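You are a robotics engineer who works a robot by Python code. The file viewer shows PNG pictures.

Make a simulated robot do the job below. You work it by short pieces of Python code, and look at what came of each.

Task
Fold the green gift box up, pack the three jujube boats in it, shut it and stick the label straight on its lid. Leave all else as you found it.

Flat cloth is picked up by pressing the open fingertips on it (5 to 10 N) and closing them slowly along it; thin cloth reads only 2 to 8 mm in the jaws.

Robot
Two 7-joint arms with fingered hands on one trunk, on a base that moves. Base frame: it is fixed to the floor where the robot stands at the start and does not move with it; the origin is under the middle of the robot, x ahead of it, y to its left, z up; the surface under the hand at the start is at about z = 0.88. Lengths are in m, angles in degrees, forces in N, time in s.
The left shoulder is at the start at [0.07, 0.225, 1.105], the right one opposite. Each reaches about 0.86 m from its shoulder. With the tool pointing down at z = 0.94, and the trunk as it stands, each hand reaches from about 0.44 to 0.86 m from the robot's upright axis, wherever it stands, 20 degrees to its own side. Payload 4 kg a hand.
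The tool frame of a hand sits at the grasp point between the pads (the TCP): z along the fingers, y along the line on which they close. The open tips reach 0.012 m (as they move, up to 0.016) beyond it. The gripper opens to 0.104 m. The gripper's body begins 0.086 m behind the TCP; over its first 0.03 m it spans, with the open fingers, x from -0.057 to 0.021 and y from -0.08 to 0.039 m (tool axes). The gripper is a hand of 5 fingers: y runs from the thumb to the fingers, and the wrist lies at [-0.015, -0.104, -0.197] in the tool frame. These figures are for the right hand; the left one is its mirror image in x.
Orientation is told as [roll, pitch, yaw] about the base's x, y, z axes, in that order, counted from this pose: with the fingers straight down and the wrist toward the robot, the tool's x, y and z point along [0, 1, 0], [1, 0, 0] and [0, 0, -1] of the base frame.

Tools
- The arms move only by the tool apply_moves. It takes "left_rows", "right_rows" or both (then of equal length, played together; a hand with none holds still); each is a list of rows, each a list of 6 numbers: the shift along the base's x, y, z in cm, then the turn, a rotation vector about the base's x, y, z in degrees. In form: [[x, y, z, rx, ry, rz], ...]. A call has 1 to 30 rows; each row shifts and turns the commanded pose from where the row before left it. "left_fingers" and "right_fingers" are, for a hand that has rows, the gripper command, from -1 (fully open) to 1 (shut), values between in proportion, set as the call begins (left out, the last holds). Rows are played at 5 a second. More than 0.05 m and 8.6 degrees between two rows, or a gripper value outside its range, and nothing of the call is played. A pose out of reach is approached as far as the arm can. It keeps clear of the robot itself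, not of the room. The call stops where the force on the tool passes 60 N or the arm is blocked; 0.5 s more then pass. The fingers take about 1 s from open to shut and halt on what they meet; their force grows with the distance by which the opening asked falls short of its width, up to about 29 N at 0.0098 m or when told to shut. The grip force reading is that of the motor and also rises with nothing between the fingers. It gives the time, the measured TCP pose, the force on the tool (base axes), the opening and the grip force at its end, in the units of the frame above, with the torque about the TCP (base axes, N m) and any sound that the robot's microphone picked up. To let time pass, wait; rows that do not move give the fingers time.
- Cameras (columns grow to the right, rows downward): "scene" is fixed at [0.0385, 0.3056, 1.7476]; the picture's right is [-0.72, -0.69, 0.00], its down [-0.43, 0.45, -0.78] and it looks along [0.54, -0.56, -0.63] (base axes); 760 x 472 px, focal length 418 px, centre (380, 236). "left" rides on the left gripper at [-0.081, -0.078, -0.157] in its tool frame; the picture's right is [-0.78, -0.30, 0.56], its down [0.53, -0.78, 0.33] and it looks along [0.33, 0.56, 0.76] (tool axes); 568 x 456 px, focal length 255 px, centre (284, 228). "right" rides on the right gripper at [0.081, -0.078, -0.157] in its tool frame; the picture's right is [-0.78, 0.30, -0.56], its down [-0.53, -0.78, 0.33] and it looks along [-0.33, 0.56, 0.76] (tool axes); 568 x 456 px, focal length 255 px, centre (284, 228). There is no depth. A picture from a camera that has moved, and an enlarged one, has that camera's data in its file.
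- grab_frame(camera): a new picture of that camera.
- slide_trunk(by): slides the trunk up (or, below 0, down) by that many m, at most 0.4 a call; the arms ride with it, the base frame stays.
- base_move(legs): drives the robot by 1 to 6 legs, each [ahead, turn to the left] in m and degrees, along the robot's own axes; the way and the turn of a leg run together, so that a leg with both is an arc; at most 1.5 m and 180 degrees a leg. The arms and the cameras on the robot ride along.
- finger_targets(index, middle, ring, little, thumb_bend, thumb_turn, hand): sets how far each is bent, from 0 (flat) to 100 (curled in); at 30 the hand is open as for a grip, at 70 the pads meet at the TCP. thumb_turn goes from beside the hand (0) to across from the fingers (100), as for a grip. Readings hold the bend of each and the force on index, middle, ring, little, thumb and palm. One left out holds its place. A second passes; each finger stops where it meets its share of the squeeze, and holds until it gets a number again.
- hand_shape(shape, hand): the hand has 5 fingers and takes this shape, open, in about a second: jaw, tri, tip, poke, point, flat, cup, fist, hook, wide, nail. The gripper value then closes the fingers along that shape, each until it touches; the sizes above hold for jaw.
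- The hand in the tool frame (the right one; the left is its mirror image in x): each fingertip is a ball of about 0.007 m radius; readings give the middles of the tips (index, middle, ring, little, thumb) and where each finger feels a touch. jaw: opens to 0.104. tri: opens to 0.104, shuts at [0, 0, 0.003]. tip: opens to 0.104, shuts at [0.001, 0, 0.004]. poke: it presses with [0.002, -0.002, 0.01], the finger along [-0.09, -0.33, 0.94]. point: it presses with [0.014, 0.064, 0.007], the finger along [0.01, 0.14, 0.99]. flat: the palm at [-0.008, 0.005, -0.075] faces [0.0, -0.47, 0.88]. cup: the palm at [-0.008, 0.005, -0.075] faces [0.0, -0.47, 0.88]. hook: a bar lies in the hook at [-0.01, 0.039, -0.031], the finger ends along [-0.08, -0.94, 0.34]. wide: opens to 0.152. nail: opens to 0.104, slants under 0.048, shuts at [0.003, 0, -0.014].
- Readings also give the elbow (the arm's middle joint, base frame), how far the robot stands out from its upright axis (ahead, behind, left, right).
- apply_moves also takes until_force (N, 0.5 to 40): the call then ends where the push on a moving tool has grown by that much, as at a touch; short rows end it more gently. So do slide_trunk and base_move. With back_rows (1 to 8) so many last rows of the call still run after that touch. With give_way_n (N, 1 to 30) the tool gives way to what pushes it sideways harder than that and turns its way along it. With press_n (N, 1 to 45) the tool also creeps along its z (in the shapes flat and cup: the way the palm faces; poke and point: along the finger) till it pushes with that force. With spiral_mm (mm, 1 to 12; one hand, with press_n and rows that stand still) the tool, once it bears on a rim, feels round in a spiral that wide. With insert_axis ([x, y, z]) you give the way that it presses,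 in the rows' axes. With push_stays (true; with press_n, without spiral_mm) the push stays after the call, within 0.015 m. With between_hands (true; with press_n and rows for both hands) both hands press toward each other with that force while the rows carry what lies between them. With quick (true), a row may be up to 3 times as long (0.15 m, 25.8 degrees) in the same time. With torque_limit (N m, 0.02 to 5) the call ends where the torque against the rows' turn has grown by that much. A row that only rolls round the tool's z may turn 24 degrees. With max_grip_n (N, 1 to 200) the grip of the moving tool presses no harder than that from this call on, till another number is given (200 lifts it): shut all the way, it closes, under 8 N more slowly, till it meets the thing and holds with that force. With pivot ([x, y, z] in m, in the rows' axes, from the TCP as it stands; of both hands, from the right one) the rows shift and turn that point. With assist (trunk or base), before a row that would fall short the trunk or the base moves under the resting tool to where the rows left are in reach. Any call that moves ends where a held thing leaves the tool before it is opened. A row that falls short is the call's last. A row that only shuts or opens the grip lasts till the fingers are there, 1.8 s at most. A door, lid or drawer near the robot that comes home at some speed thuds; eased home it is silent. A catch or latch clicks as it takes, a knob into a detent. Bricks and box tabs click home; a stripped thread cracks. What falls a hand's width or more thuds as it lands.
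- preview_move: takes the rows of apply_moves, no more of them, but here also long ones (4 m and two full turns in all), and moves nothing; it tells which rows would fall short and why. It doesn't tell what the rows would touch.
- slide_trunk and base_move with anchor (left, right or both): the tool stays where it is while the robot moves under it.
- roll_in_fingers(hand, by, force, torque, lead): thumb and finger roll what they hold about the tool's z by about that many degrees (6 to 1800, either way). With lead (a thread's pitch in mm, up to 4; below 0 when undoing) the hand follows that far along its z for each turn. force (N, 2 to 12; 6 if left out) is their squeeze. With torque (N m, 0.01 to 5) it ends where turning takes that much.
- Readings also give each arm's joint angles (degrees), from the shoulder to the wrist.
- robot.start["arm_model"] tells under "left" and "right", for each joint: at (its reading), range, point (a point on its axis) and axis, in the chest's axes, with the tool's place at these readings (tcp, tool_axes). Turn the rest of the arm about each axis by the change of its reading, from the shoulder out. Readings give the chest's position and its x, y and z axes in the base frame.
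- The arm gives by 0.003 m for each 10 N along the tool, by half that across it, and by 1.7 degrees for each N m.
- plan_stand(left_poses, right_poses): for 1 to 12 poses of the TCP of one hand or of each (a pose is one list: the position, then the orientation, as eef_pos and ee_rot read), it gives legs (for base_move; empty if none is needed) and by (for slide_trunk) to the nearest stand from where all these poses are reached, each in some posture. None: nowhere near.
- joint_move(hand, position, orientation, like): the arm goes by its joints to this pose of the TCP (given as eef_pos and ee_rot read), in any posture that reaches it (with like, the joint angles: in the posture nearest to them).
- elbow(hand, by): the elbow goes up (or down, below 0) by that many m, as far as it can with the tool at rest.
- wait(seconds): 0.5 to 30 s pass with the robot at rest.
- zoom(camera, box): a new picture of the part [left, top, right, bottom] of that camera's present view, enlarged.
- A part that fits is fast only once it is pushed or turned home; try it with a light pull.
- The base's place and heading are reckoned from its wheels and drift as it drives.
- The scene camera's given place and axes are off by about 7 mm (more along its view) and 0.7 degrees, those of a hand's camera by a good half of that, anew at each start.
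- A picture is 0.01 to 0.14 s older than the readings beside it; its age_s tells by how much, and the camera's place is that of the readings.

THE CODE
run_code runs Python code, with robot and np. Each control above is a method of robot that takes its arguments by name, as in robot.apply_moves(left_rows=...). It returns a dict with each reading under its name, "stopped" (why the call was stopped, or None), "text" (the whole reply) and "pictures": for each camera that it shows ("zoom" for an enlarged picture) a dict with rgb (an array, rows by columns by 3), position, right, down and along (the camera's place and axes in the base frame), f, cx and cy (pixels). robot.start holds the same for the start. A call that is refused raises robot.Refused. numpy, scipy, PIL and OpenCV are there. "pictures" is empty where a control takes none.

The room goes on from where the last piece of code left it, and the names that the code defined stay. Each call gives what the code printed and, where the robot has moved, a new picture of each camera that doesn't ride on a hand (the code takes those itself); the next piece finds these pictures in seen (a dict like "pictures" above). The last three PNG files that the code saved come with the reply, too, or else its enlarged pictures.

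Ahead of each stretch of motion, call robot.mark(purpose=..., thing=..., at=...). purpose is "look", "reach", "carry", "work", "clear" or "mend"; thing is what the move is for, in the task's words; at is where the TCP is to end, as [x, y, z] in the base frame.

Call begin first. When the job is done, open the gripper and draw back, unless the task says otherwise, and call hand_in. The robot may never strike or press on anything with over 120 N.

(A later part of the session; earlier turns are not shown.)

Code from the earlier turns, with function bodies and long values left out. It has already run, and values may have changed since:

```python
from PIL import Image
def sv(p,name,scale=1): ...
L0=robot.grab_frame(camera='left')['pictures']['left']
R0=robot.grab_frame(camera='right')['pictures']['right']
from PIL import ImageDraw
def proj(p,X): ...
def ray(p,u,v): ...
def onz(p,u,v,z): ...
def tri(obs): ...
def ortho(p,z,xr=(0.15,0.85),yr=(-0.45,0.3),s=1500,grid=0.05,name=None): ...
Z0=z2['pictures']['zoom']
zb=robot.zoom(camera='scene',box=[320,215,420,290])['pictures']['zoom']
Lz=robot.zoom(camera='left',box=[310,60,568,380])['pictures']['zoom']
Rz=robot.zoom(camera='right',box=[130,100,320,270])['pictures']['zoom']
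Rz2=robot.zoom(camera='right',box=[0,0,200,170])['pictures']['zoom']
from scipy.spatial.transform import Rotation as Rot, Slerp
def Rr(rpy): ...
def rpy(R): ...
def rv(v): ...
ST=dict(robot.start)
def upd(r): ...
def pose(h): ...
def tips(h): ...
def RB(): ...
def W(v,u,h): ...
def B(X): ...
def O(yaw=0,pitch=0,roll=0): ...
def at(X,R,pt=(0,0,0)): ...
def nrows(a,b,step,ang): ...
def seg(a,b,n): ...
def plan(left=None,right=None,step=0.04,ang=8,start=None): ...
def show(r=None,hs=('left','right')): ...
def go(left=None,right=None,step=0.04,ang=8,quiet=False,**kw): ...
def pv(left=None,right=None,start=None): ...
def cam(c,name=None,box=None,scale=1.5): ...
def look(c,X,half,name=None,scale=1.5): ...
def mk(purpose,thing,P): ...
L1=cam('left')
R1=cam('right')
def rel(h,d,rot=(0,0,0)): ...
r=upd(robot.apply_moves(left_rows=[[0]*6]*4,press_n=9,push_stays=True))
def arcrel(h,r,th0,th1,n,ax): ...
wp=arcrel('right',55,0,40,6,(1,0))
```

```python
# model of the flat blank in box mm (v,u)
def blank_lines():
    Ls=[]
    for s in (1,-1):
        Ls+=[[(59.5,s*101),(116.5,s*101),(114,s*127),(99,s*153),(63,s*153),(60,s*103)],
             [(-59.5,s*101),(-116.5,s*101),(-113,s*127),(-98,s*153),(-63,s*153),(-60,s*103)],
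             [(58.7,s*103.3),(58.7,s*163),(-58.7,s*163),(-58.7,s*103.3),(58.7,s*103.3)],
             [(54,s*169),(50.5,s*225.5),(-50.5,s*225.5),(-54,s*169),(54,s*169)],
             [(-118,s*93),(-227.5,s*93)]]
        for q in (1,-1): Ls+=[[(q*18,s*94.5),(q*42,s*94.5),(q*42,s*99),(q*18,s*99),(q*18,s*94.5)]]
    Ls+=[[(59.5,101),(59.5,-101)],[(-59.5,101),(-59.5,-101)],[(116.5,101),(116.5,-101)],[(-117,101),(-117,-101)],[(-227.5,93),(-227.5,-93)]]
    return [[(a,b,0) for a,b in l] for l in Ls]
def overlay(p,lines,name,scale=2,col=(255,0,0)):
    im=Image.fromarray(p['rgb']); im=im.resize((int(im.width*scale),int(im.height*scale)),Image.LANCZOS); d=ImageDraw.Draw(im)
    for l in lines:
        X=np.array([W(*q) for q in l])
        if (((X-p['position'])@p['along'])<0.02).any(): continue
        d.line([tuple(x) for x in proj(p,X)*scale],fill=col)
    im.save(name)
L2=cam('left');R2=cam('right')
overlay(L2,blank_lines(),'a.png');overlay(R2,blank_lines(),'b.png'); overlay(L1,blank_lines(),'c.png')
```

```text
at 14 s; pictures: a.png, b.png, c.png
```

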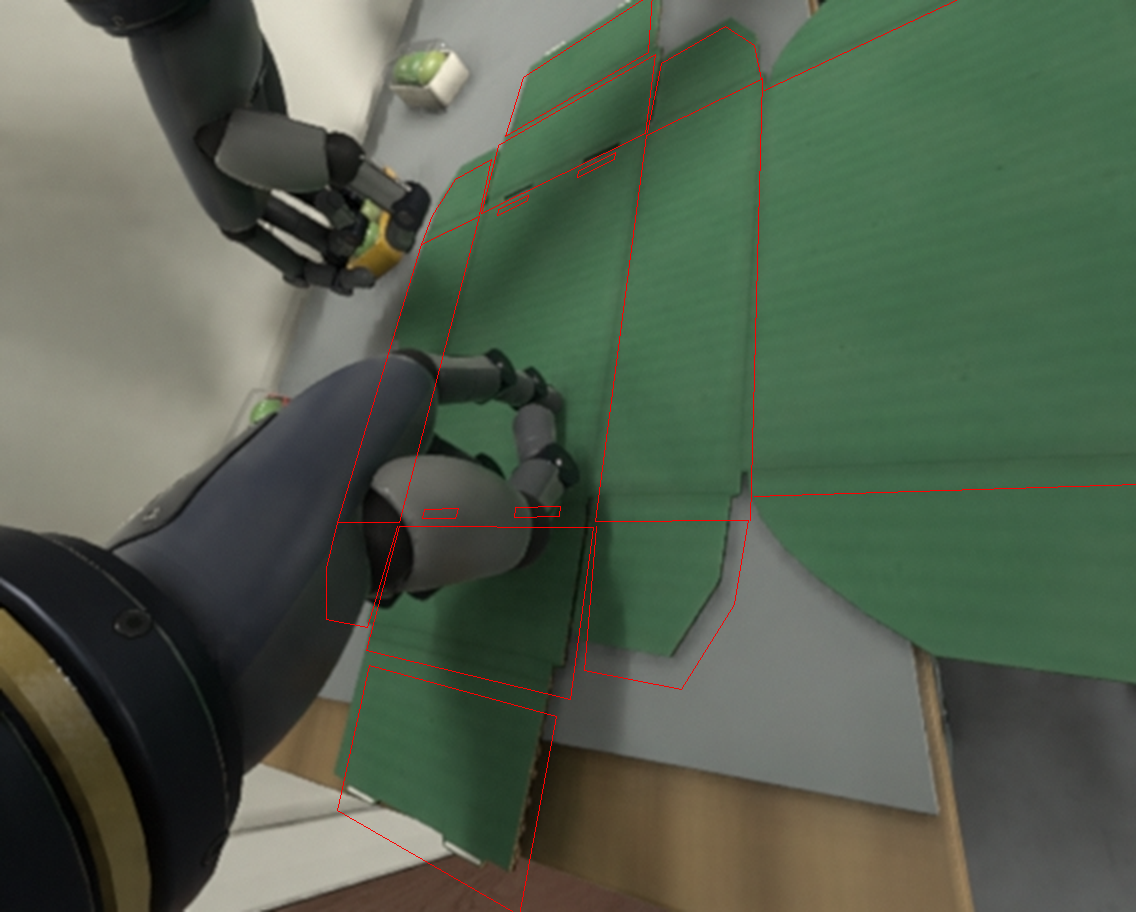

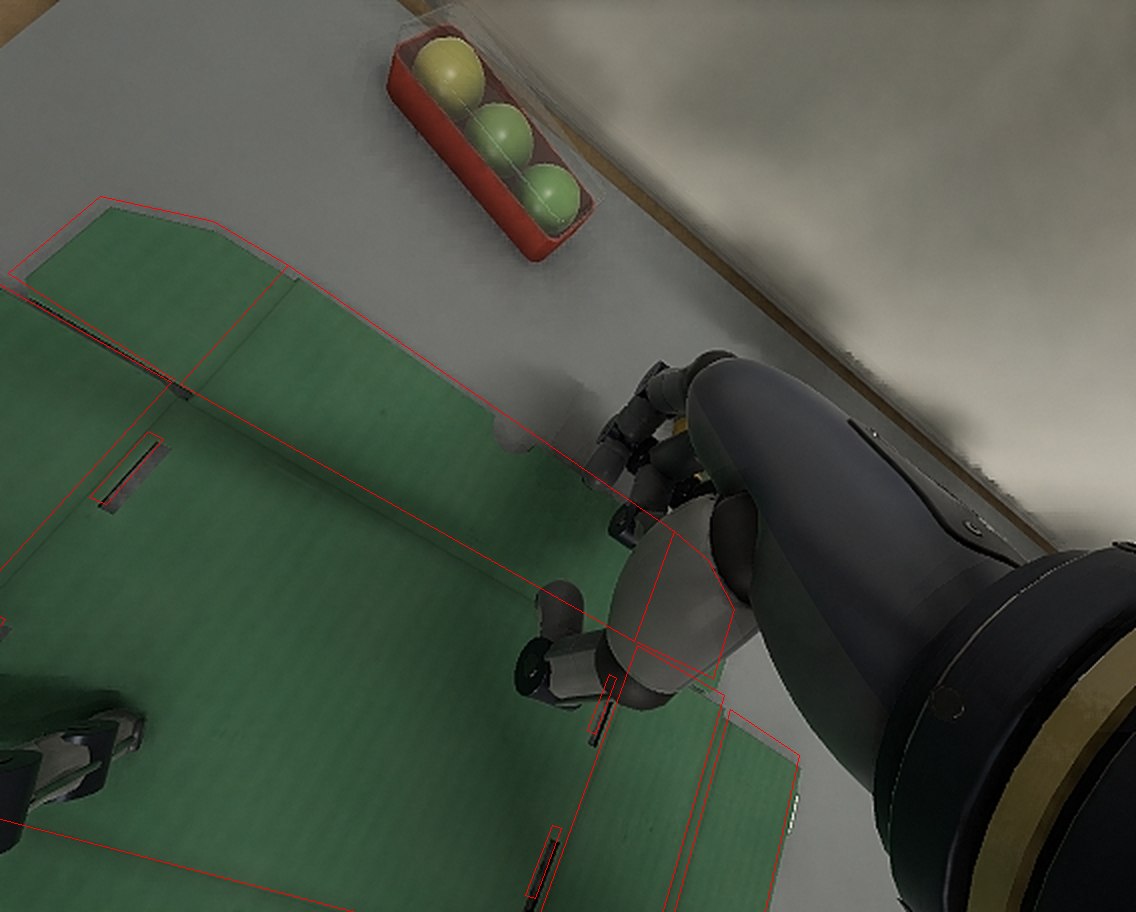

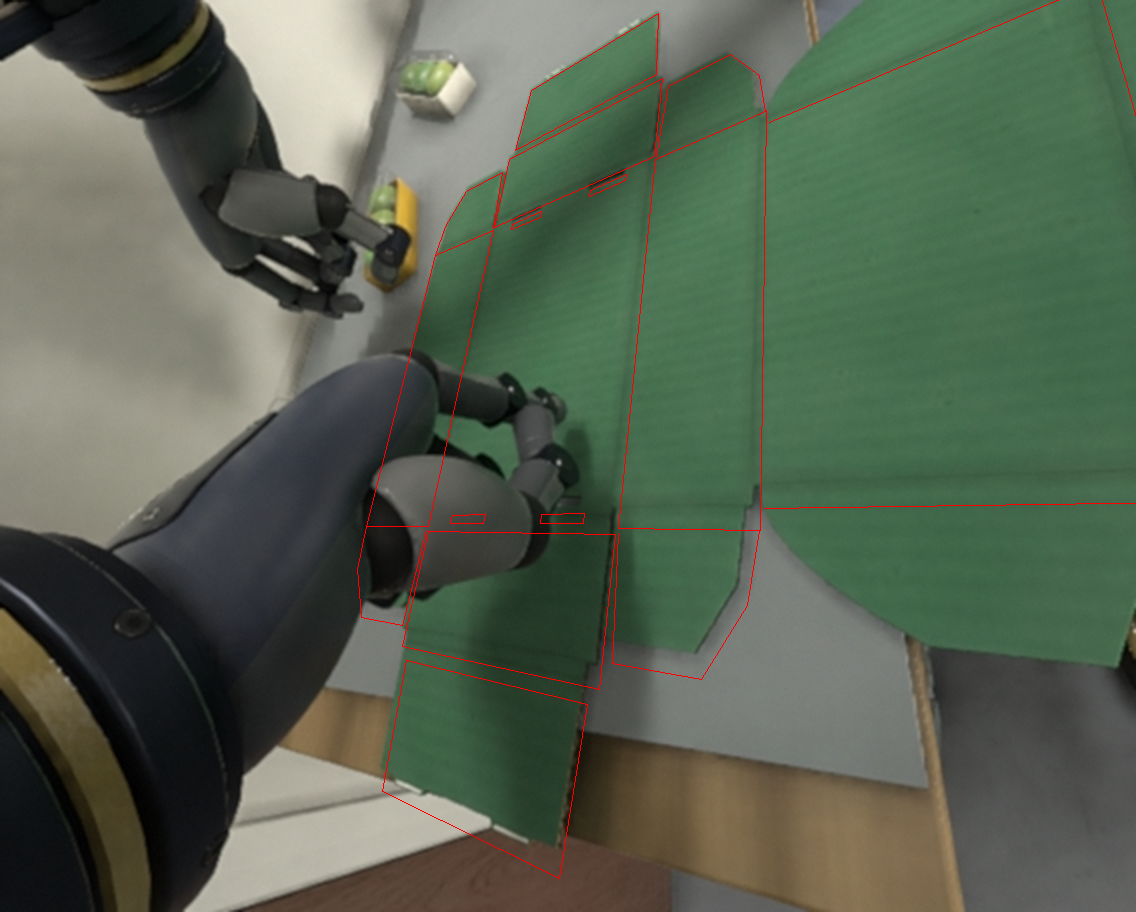

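```python
def circ(p,pts,name,scale=1.5,r=0.007):
    im=Image.fromarray(p['rgb']); im=im.resize((int(im.width*scale),int(im.height*scale)),Image.LANCZOS)
    im=Image.fromarray((255*(np.asarray(im)/255.)**0.6).astype(np.uint8)); d=ImageDraw.Draw(im)
    for X in pts:
        u,v=proj(p,X)*scale; rr=r*p['f']/((X-p['position'])@p['along'])*scale
        d.ellipse([u-rr,v-rr,u+rr,v+rr],outline=(255,0,0)); d.ellipse([u-1,v-1,u+1,v+1],outline=(255,0,0))
    im.save(name)
TR=tips('right');TL=tips('left')
na=look('left',(TR[0]+TR[4])/2,45); circ(na,[TR[0],TR[4]],'a.png')
nb=look('right',(TR[0]+TR[4])/2,55); circ(nb,[TR[0],TR[4]],'b.png')
nc=look('left',TL[0],45); circ(nc,[TL[0],TL[4]],'c.png')
ns=look('scene',(TR[0]+TR[4])/2,35)
```

```text
at 14 s; pictures: a.png, b.png, c.png
```

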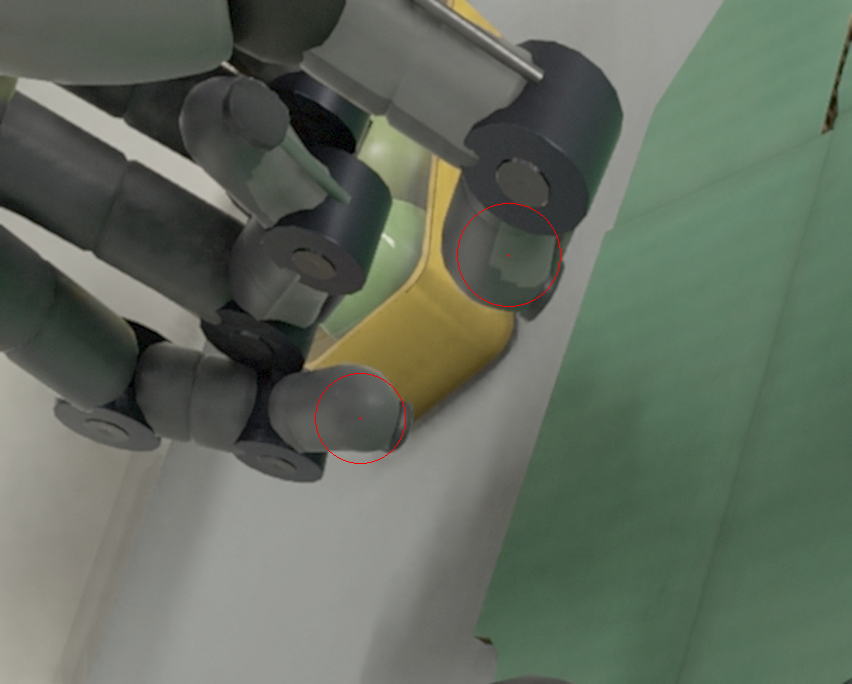

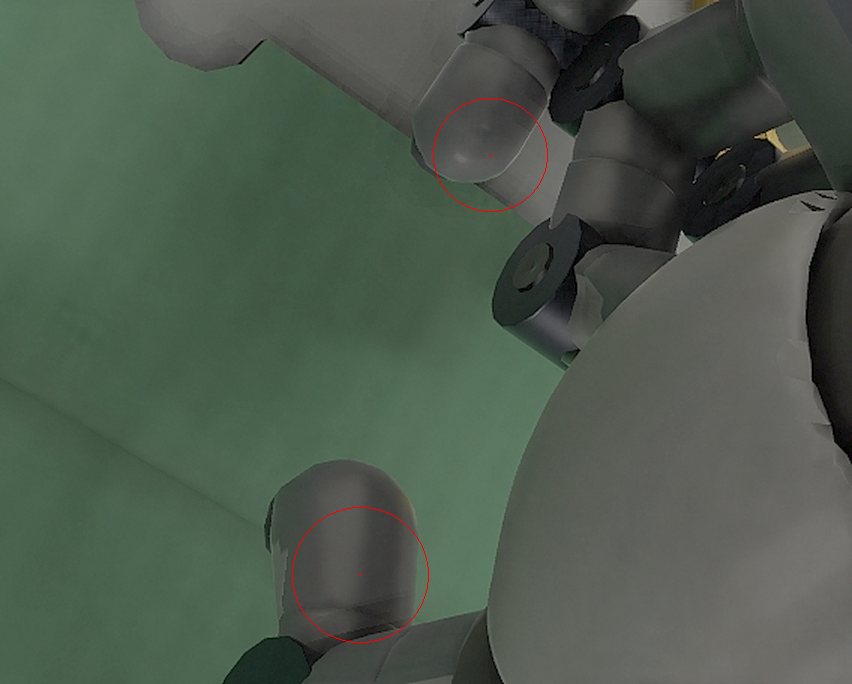

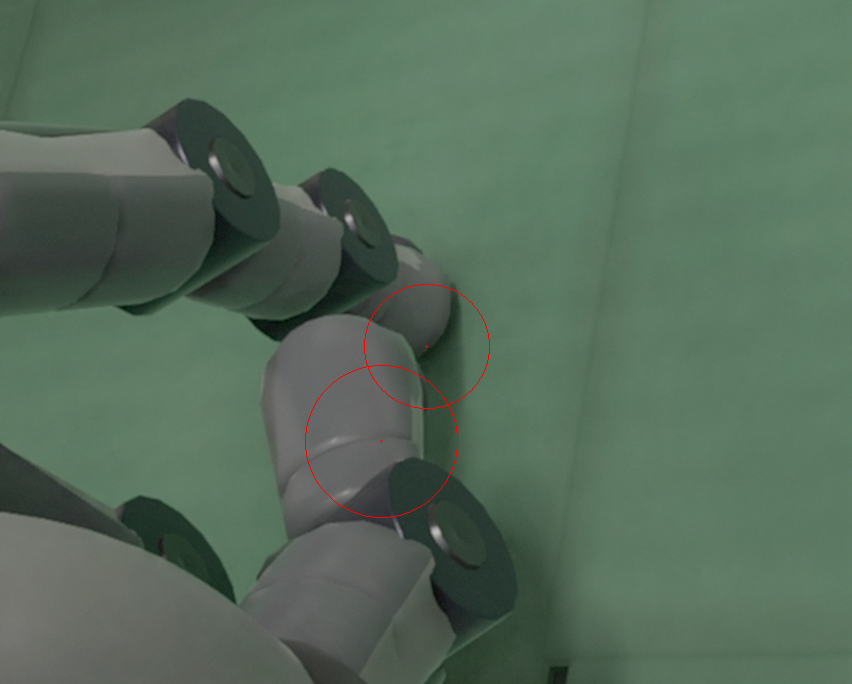

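```python
from scipy.optimize import least_squares
OBS=[]
def add(camn,p,sc,d):
    for n,(u,v) in d.items(): OBS.append((camn,p,u/sc,v/sc,n))
add('left',Lz,2,dict(LFs=(685,296),LBs=(736,392),FtopL=(620,186),nL=(792,89),nR=(845,60),inLB=(491,531),sideLB=(615,499),earLB2=(668,571),earLF2=(541,258),lid0L=(842,568),dustL1=(805,822)))
add('left',L1,2,dict(RFs=(526,214),RBs=(607,178),inRB=(659,13),earRB2=(728,54),lid0L=(757,486),earLB2=(697,652),inLB=(556,845),dustL1=(1117,666),sideLB=(594,662)))
add('right',R1,1.5,dict(FtopL=(176,253),LFs=(37,424),nL=(337,351),nR=(370,374),RFs=(427,585),inRF=(584,611),sideRF=(525,571),earLF2=(15,206)))
add('right',Rz,2,dict(RBs=(488,409),RFs=(628,282),inRB=(843,826),sideRF=(857,404),earRB2=(501,770),earRF2=(892,307)))
add('right',Rz2,2,dict(LFs=(627,198),LBs=(379,263),FtopL=(885,119)))
add('right',R0,2,dict(nL=(425,147),nR=(450,167),dustR1=(262,637)))
add('scene',Z0,1,dict(RFs=(373,193),RBs=(398.5,219),LBs=(272.5,289),inRB=(481,188),inRF=(437,147),dustL1=(316,416),earLB2=(260,353),earRB2=(463,231),dustR1=(508,287),earRF2=(379,150)))
add('scene',zb,1.5,dict(inRF=(838,563),sideRF=(661,636),earRF2=(560,575)))
FIX=[('right',nb,469/1.5,127/1.5,TR[0]),('right',nb,343/1.5,528/1.5,TR[4]),('left',na,362/1.5,408/1.5,TR[0]),('left',na,500/1.5,254/1.5,TR[4]),('left',nc,393/1.5,302/1.5,TL[0]),('left',nc,342/1.5,392/1.5,TL[4])]
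names=sorted({o[4] for o in OBS}); cams=['left','right','scene']
def corr(p,x):
    A=np.stack([p['right'],p['down'],p['along']],1); q=dict(p)
    q['position']=p['position']+A@x[:3]; A2=A@Rot.from_rotvec(x[3:]).as_matrix()
    q['right'],q['down'],q['along']=A2.T; return q
x0=np.r_[np.zeros(18),np.concatenate([[onz(o[1],o[2],o[3],0.891)[:2] for o in OBS if o[4]==n][0] for n in names]),0.891]
def res(x):
    r=[]
    for c,p,u,v,n in OBS:
        i=names.index(n);k=cams.index(c); X=np.r_[x[18+2*i:20+2*i],x[-1]]
        s=0.6*p['f']/(255 if c!='scene' else 1000)
        r+=list((proj(corr(p,x[6*k:6*k+6]),X)-[u,v])/s)
    for c,p,u,v,X in FIX:
        k=cams.index(c); r+=list((proj(corr(p,x[6*k:6*k+6]),X)-[u,v])/(0.9*p['f']/255))
    for k,s in enumerate((0.6,0.6,1)): r+=list(x[6*k:6*k+3]/(0.006*s))+list(x[6*k+3:6*k+6]/np.radians(0.7*s))
    r.append((x[-1]-0.8915)/0.001)
    return np.array(r)
sol=least_squares(res,x0,loss='soft_l1'); x=sol.x
CAL={c:x[6*k:6*k+6] for k,c in enumerate(cams)}
for c in cams: print(c,np.round(CAL[c][:3]*1000,1),np.round(np.degrees(CAL[c][3:]),2))
print('z',x[-1],'rms',np.sqrt((res(x)**2).mean()), np.abs(res(x)).max())
F={n:np.r_[x[18+2*i:20+2*i],x[-1]] for i,n in enumerate(names)}
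c=(F['LFs']+F['LBs']+F['RFs']+F['RBs'])/4; U=F['inLB']-F['inRB']; yaw=np.degrees(np.arctan2(-U[0],U[1])); print(c,yaw)
BOX=dict(c=c,yaw=yaw)
for n in names: print(n,B(F[n]))
print(Lz['right'],L0['right'],Lz['cx'],Lz['cy'])
```

```text
left [ 4.8  5.1 -5.2] [ 0.4  -0.24 -0.45]
right [ 2.2  2.9 -1.2] [-0.31 -0.02 -0.03]
scene [0.8 5.3 3.9] [ 0.61 -0.06  0.32]
z 0.8904644643037837 rms 0.7305737100518066 3.11623992781271
[ 0.60623933 -0.14684026  0.89046446] -10.422078674733243
FtopL [116.1  99.9   0. ]
LBs [-29.9  97.3   0. ]
LFs [29.9 96.9  0. ]
RBs [-30.1 -97.3   0. ]
RFs [ 30.2 -97.    0. ]
dustL1 [-204.3  141.7    0. ]
dustR1 [-203.1 -141.1    0. ]
earLB2 [-99.9 153.2   0. ]
earLF2 [ 97.8 153.1   0. ]
earRB2 [ -98.2 -153.5    0. ]
earRF2 [  97.9 -153.2    0. ]
inLB [-51.6 225.4   0. ]
inRB [ -51.6 -225.6    0. ]
inRF [  51.5 -225.8    0. ]
lid0L [-119.3   93.     0. ]
nL [116.5  11.8   0. ]
nR [115.6 -11.2   0. ]
sideLB [-58.7 162.7   0. ]
sideRF [  58.3 -163.     0. ]
[-0.2965 -0.7763 -0.5563] [-0.2965 -0.7763 -0.5563] 163.3 239.4
at 14 s; pictures: none, as the robot has not moved
```

```python
def cam(c,name=None,box=None,scale=1.5,gamma=0.75):
    p=robot.grab_frame(camera=c)['pictures'][c] if box is None else robot.zoom(camera=c,box=[int(b) for b in box])['pictures']['zoom']
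    p=corr(p,CAL[c]); p['rgb']=(255*(p['rgb']/255.)**gamma).astype(np.uint8)
    if name: sv(p,name,scale)
    return p
nd=look('right',TR[0]+[0.008,0,0.012],48); circ(nd,[TR[0]],'a.png',2)
ne=look('left',TR[0]+[0.008,0,0.012],38); circ(ne,[TR[0]],'b.png',2)
nf=look('scene',TR[0],20); circ(nf,[TR[0],TR[4]],'c.png',1.5)
```

```text
at 14 s; pictures: a.png, b.png, c.png
```

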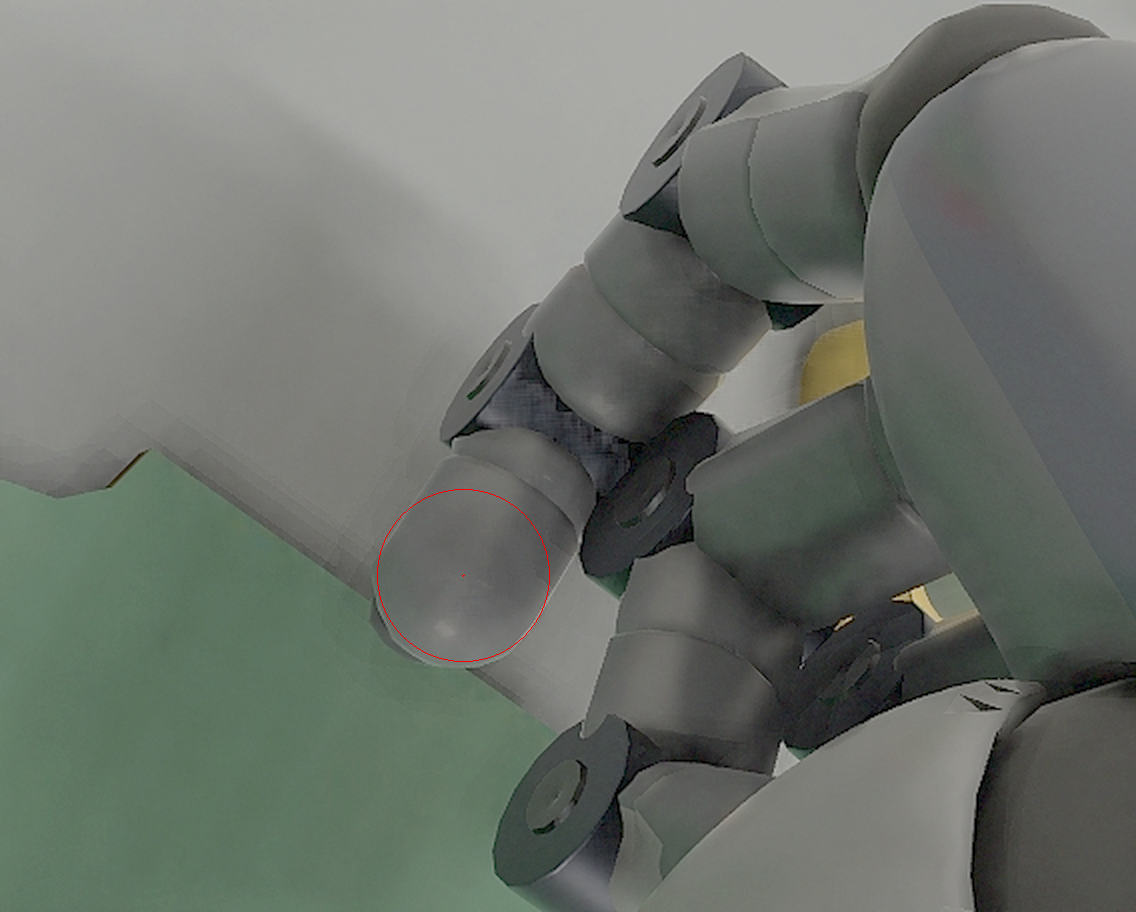

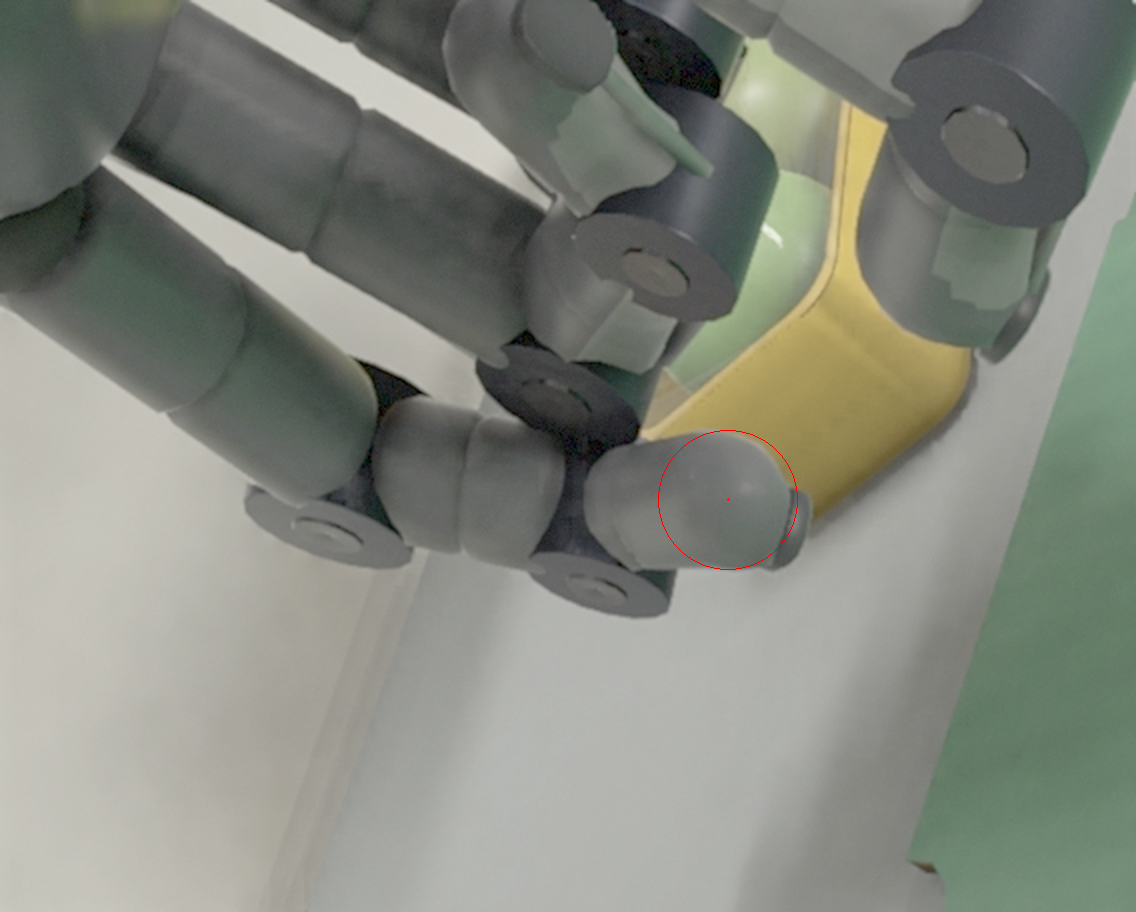

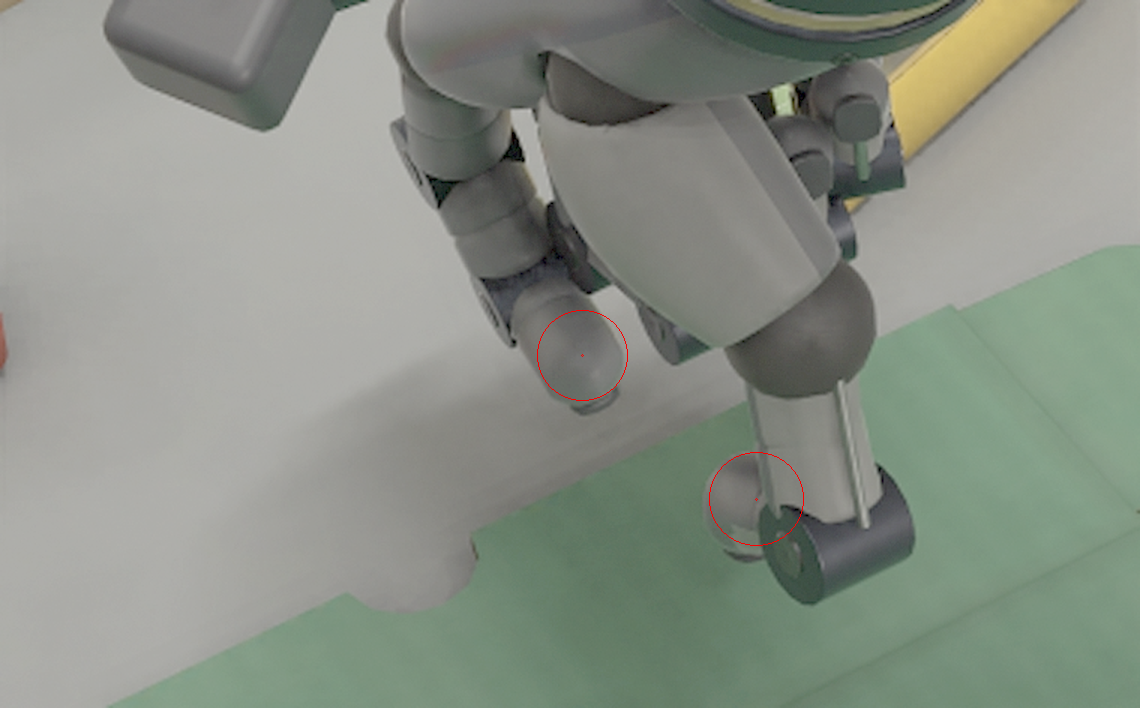

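```python
dip,e=tri([(nd,488/2,370/2),(ne,597/2,590/2)]);print(B(dip),e)
pip,e=tri([(nd,680/2,132/2),(ne,325/2,535/2)]);print(B(pip),e)
print('tip',B(TR[0]))
# nail tip: in the finger's plane
def onu(p,u,v,uu):
    d=ray(p,u,v);U=RB()[:,1]; t=(uu/1000-(p['position']-BOX['c'])@U)/(d@U); return p['position']+t*d
print('nail',B(onu(ne,797/2,530/2,B(TR[0])[1])),B(onu(nf,597/1.5,408/1.5,B(TR[0])[1])),tri([(ne,797/2,530/2),(nf,597/1.5,408/1.5)]))
X,e=tri([(nd,152/2,450/2),(ne,909/2,860/2),(nf,472/1.5,535/1.5)]);print('notch corner',B(X),e)
tj,e=tri([(ne,985/2,143/2),(nf,786/1.5,553/1.5)]);print('thumb IP',B(tj),e,'thumb tip',B(TR[4]))
```

```text
[118.1 -24.6  41.2] [array([-1.6, -2.7]), array([ 1.1, -2.1])]
[133.9 -21.9  61. ] [array([-1.9, -3.3]), array([ 1.3, -2.4])]
tip [102.5 -31.9  38.9]
nail [ 99.7 -31.9  32.6] [ 99.3 -31.9  29.9] (array([ 0.69499311, -0.19328177,  0.92476528]), [array([ 1.6, -1.2]), array([-1.6, -0.5])])
notch corner [111.1 -13.8   3.7] [array([-2.5, -1.4]), array([ 1.7, -1. ]), array([ 0.3, -2. ])]
thumb IP [ 28.5 -24.1  62. ] [array([ 0.9, -0.4]), array([-0.5, -0.4])] thumb tip [ 49.2 -31.3  51.5]
at 14 s; pictures: none, as the robot has not moved
```

```python
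for uu in (-22,-24,-26):
    print(uu,'dip',B(onu(nd,488/2,370/2,uu)),B(onu(ne,597/2,590/2,uu)),B(onu(nf,490/1.5,307/1.5,uu)))
print(B(tri([(nd,152/2,450/2),(nf,472/1.5,535/1.5)])[0]))
print(B(onz(nd,152/2,450/2,BOX['c'][2])),B(onz(ne,909/2,860/2,BOX['c'][2])),B(onz(nf,472/1.5,535/1.5,BOX['c'][2])))
R2=cam('right'); L2=cam('left'); S2=look('scene',W(0,0,0),70)
overlay(R2,blank_lines(),'a.png');overlay(S2,blank_lines(),'b.png',1.5);overlay(L2,blank_lines(),'c.png')
```

```text
-22 dip [114.  -22.   48.1] [114.9 -22.   42.6] [112.3 -22.   47.3]
-24 dip [116.6 -24.   43.6] [118.1 -24.   41.3] [116.5 -24.   42.9]
-26 dip [119.1 -26.   39.1] [121.4 -26.   39.9] [120.6 -26.   38.4]
[111.8 -14.4   2.3]
[112.7 -15.4   0. ] [118.2 -17.6   0. ] [113.8 -15.    0. ]
at 14 s; pictures: a.png, b.png, c.png
```

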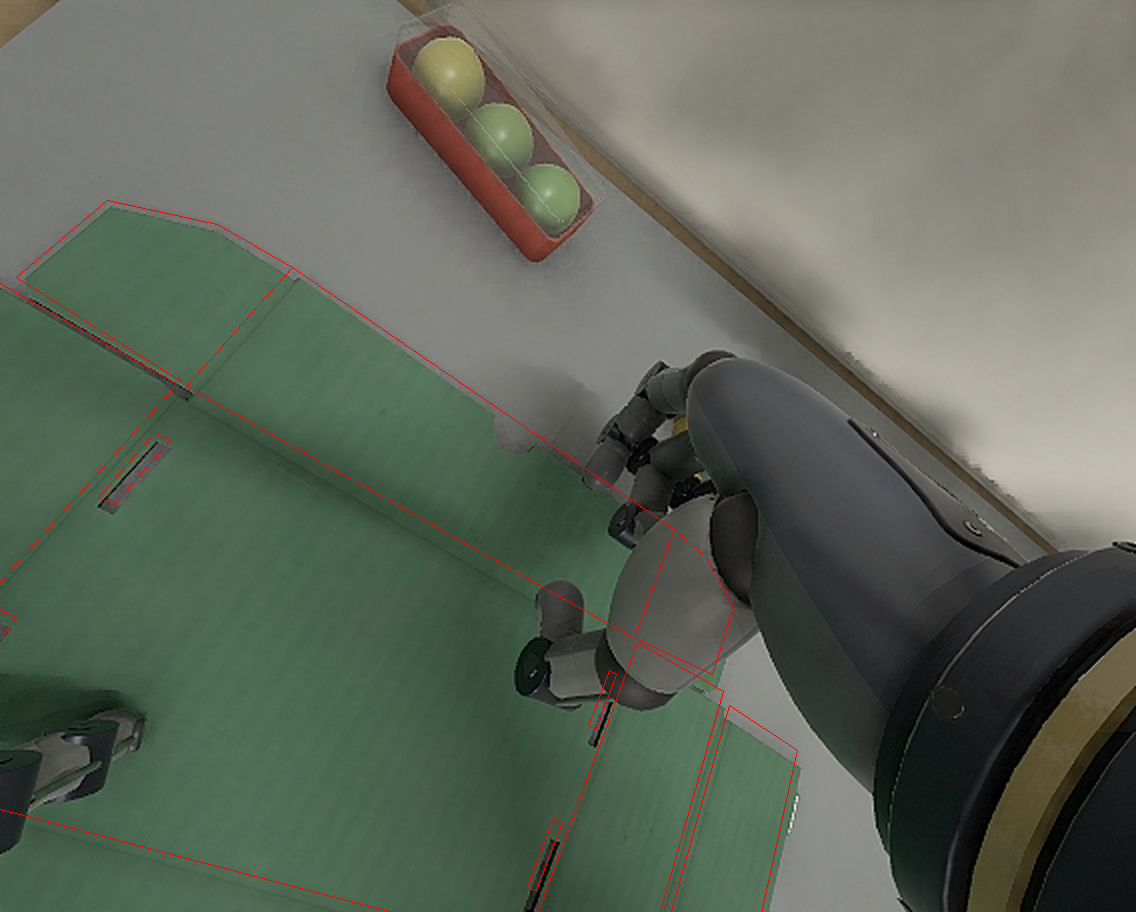

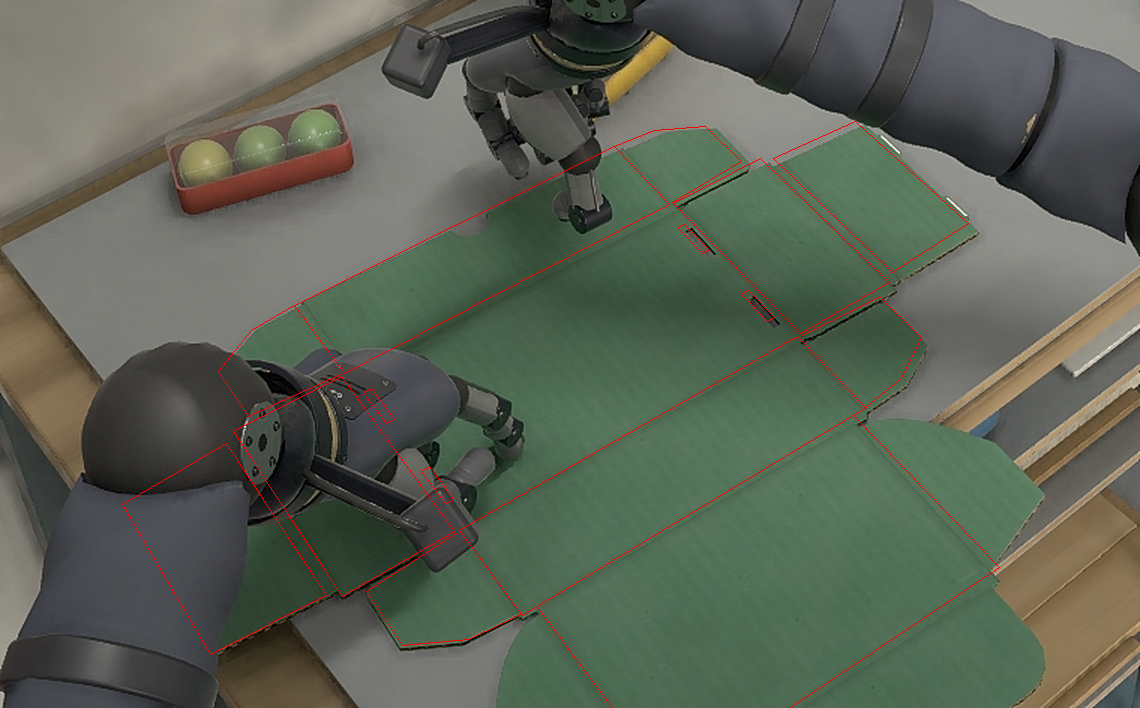

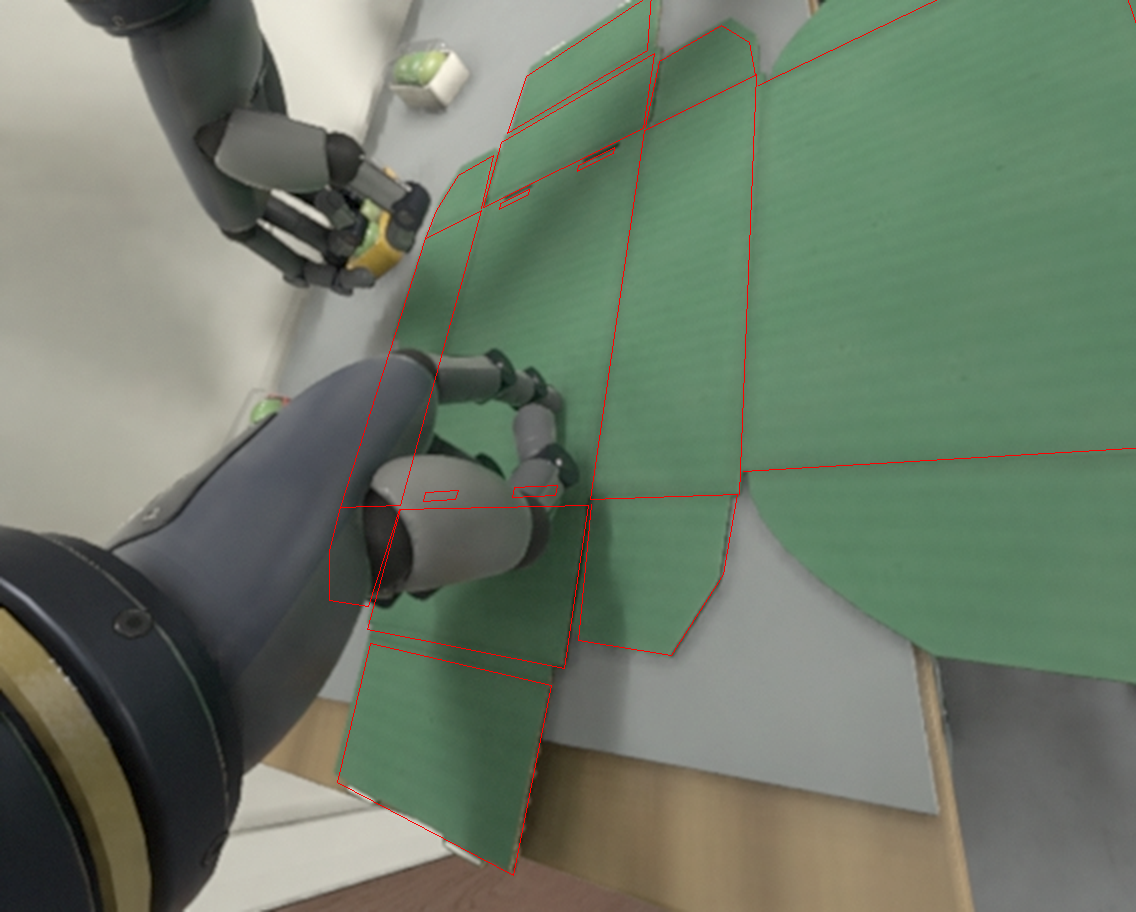

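```python
def fitbox(obs,free_z=False):
    # obs: (pic,u,v,(v,u,h))
    def rs(x):
        c=np.array([x[0],x[1],x[3] if free_z else BOX['c'][2]]);R=rv([0,0,x[2]])
        return np.concatenate([(proj(p,c+R@np.array(q)/1000.)-[u,v])*(((c-p['position'])@p['along'])/p['f'])*1000 for p,u,v,q in obs])
    s=least_squares(rs,[BOX['c'][0],BOX['c'][1],BOX['yaw'],BOX['c'][2]],x_scale=[.001,.001,1,.001],loss='soft_l1')
    c=np.array([s.x[0],s.x[1],s.x[3] if free_z else BOX['c'][2]]); print('shift',B(c),'yaw',s.x[2],'res mm',np.round(rs(s.x),1))
    return dict(c=c,yaw=s.x[2])
BOX=fitbox([(R2,135/2,477/2,(30,97,0)),(R2,602/2,722/2,(30,-97,0)),(R2,298/2,279/2,(116.1,100.5,0)),(R2,113/2,208/2,(98,153.2,0)),(R2,801/2,768/2,(51.5,-225.6,0)),
  (S2,979/1.5,233/1.5,(-51.6,-225.6,0)),(S2,402/1.5,648/1.5,(-99,153.2,0)),(S2,1045/1.5,496/1.5,(-203.5,-141.3,0))])
print(BOX); show(None)
def tip_pose(h,X,R,i=0): return at(X,R,ST[h+'_fingertips'][i])
P=tip_pose('right',W(126,-26,14),O(0,8))
mk('mend','green gift box',P)
go(right=[tip_pose('right',W(122,-27,24),O(0,9)),P],quiet=True)
go(right=[rel('right',[0,0,-10])],step=0.002,until_force=1.5)
```

```text
shift [-4. -1.  0.] yaw -11.644818100756998 res mm [ 0.3 -0.5 -0.3 -2.3  0.3  0.1 -0.   0.7 -1.4 -0.2  0.5  0.5 -0.1  0.8
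  0.4 -0.2]
{'c': array([ 0.60216223, -0.14714338,  0.89046446]), 'yaw': np.float64(-11.644818100756998)}
left tcpB [-51.6 119.8   5.5] rot [-0.1, -1.4, -70.3] F(box) [-2.4  0.5  9.7] gap 0.0001 ff [8.8, 0.0, 0.1, 0.0, 0.0, 0.0]
   index [-31.3  59.8   6. ] mid [-46.8 133.   63.1] thumb [-50.9  84.2  33. ] q [68.4, 19.7, -60.2, 83.6, 76.6, -71.3, -15.8]
right tcpB [ 77.8 -30.5  31.2] rot [0.1, 11.9, -10.4] F(box) [ 0.5 -0.1 -0.2] gap 0.039 ff [0.1, 0.0, 0.0, 0.0, 0.1, 0.0]
   index [107.1 -28.6  38.9] mid [ 83.7 -39.5  78.4] thumb [ 53.8 -29.1  51.5] q [72.0, 25.0, -50.9, 71.7, 45.1, -94.3, 41.7]
stopped: stopped in row 5 (right hand): the force on the tool changed by as much as was asked; the commanded pose now lies on the row's line, as far along as the tool got t 17.4
  > right joints allow a turn about the tool's z of: [70.0, -80.0]
  > stopped in row 5 (right hand): the force on the tool changed by as much as was asked; the commanded pose now lies on the row's line, as far along as the tool got
right tcpB [100.1 -27.   -4.3] rot [0.2, 8.0, -11.3] F(box) [1.7 0.8 1.7] gap 0.0385 ff [1.2, 0.0, 0.1, 0.0, 0.1, 0.1]
   index [128.8 -25.6   5.3] mid [102.6 -36.3  43.2] thumb [ 74.8 -25.3  14.3] q [68.9, 24.2, -52.2, 69.5, 40.5, -87.0, 42.7]
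at 17 s; pictures: scene
```

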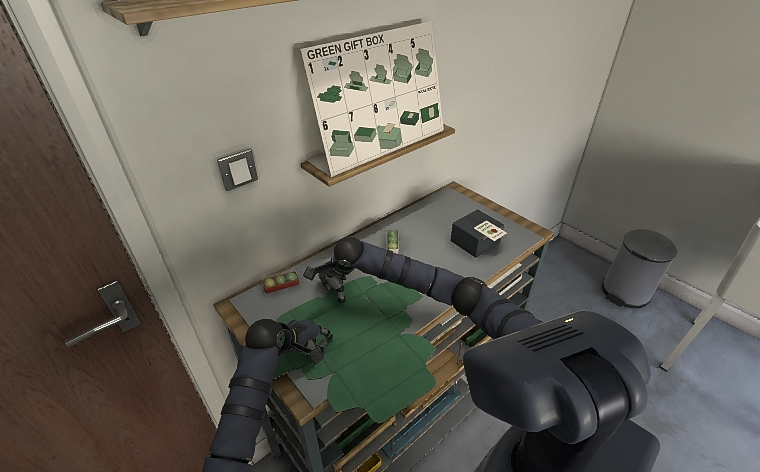

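```python
mk('mend','green gift box',rel('right',[-13,0,1.9]))
go(right=[rel('right',[-2,0,1.9]),rel('right',[-15,0,1.9])],step=0.002,until_force=2.5)
r=upd(robot.wait(seconds=0.5)); show(r)
TR=tips('right')
nd=look('right',TR[0],48); circ(nd,[TR[0]],'a.png',1.5)
ne=look('left',TR[0],38); circ(ne,[TR[0]],'b.png',1.5)
nf=look('scene',TR[0],25); circ(nf,[TR[0],TR[4]],'c.png',1.5)
```

```text
stopped: stopped in row 7 (right hand): the force on the tool changed by as much as was asked; the commanded pose now lies on the row's line, as far along as the tool got t 19.4
  > right joints allow a turn about the tool's z of: [70.0, -80.0]
  > stopped in row 7 (right hand): the force on the tool changed by as much as was asked; the commanded pose now lies on the row's line, as far along as the tool got
right tcpB [ 94.2 -27.1  -4.5] rot [0.2, 8.1, -11.4] F(box) [ 2.3 -0.4 -0.3] gap 0.0407 ff [2.6, 0.0, 0.0, 0.0, 0.1, 0.1]
   index [124.2 -25.1   5.5] mid [ 96.9 -36.3  43. ] thumb [ 69.  -25.4  14.2] q [68.3, 24.9, -51.9, 71.6, 40.5, -88.1, 43.5]
stopped: None t 19.9
left tcpB [-51.7 119.8   5.6] rot [-0.1, -1.5, -70.6] F(box) [-2.6  0.9  9.8] gap 0.0 ff [9.8, 0.0, 0.1, 0.0, 0.0, 0.0]
   index [-31.6  59.2   7.2] mid [-46.9 133.1  63.2] thumb [-51.3  84.2  33.2] q [68.4, 19.7, -60.1, 83.7, 76.7, -71.3, -15.9]
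right tcpB [ 94.5 -27.1  -4.4] rot [0.2, 8.1, -11.4] F(box) [ 2.6 -0.3  0.1] gap 0.0399 ff [3.0, 0.1, 0.1, 0.0, 0.0, 0.0]
   index [123.3 -25.9   5.5] mid [ 97.1 -36.4  43.1] thumb [ 69.2 -25.4  14.3] q [68.3, 24.9, -51.9, 71.6, 40.5, -88.0, 43.5]
at 20 s; pictures: scene, a.png, b.png, c.png
```

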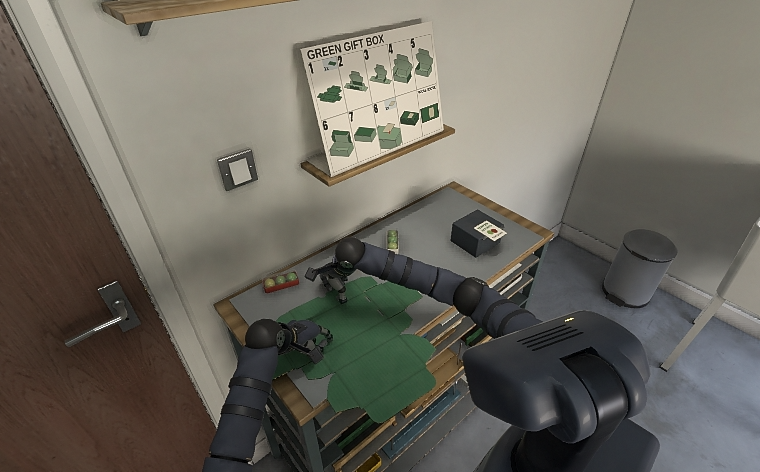

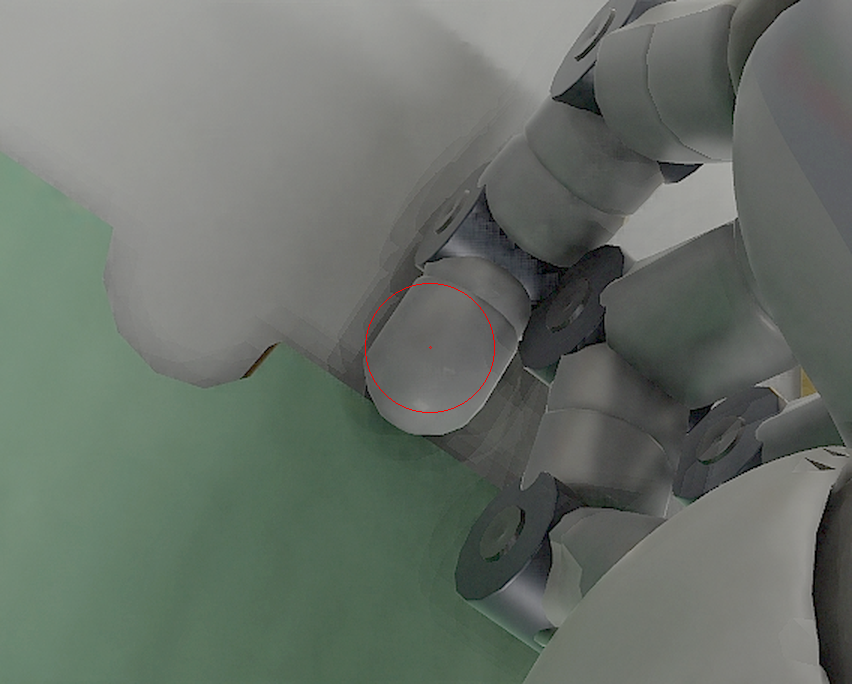

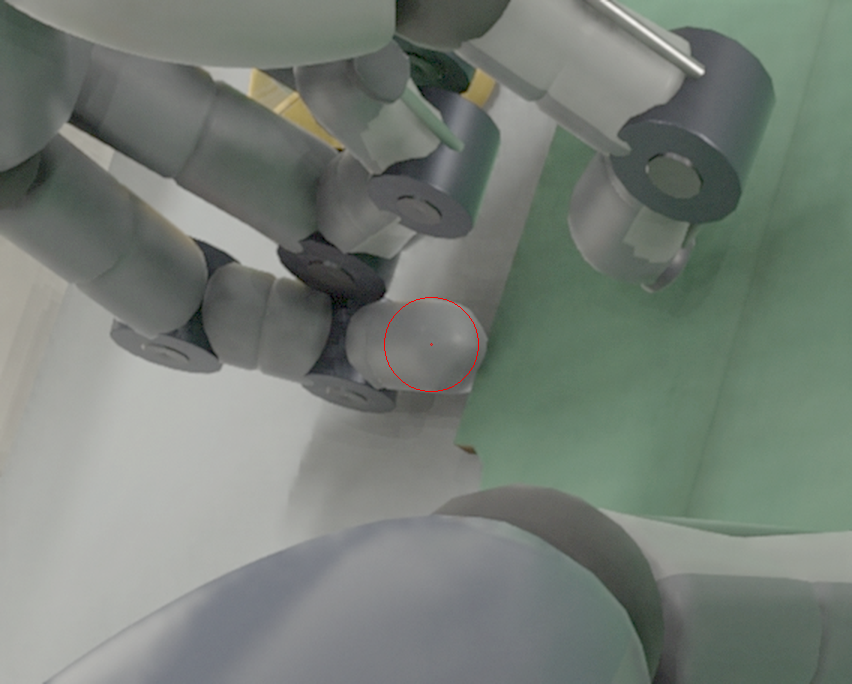

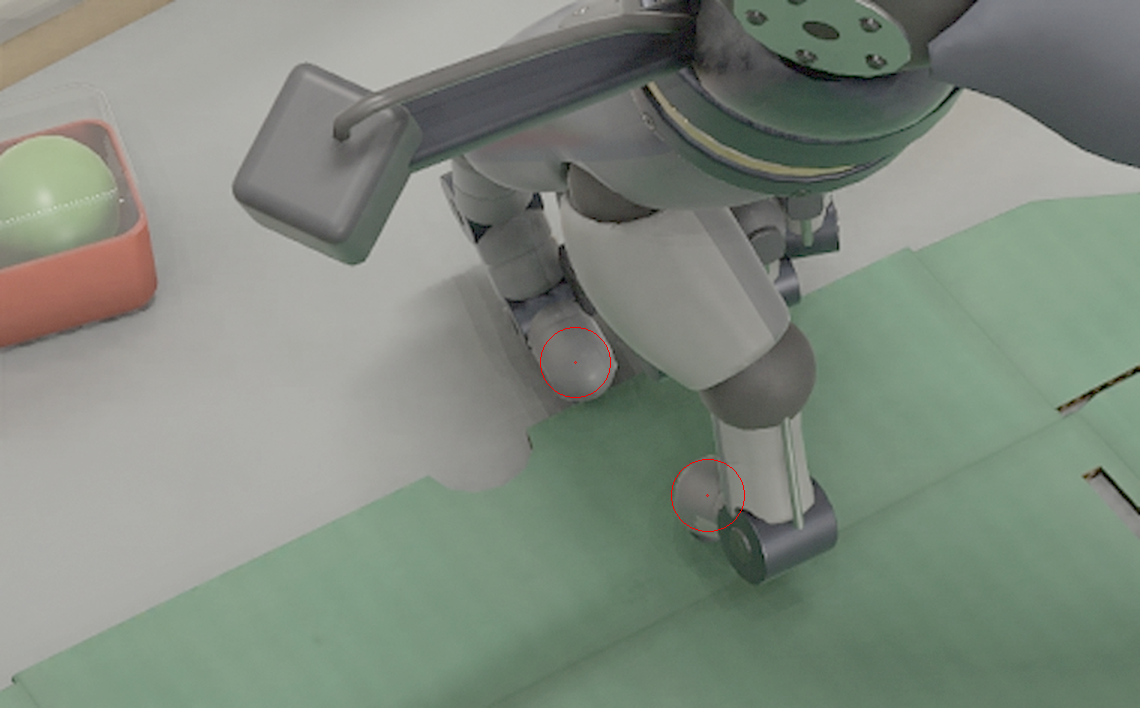

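```python
wp=[rel('right',[-0.4,0,2]),rel('right',[-0.8,0,5]),rel('right',[-1.4,0,8.5]),rel('right',[-2.1,0,12]),rel('right',[-2.1,0,12]),rel('right',[-2.1,0,12])]
mk('work','green gift box',wp[-1])
go(right=wp); show(None,['left'])
TR=tips('right')
nd=look('right',TR[0],80,'a.png')
ne=look('left',TR[0],60,'b.png')
nf=look('scene',W(60,-30,0),40,'c.png')
```

```text
stopped: None t 21.3
  > right joints allow a turn about the tool's z of: [70.0, -80.0]
right tcpB [ 89.9 -26.5  10.5] rot [0.2, 8.1, -11.4] F(box) [-0.1  0.2 -0.2] gap 0.0382 ff [0.1, 0.1, 0.1, 0.0, 0.1, 0.0]
   index [117.9 -25.7  21.1] mid [ 92.6 -35.8  58. ] thumb [ 64.7 -24.8  29.2] q [69.2, 25.0, -51.4, 72.7, 41.0, -89.8, 43.7]
left tcpB [-52.1 119.9   5.3] rot [-0.2, -1.3, -70.5] F(box) [-2.   0.4  8.6] gap 0.0958 ff [8.8, 0.0, 0.1, 0.1, 0.0, 0.0]
   index [-30.9  58.7   7.3] mid [-47.1 133.1  62.9] thumb [-51.5  84.3  32.8] q [68.4, 19.7, -60.2, 83.6, 76.6, -71.4, -15.9]
at 21 s; pictures: scene, a.png, b.png, c.png
```

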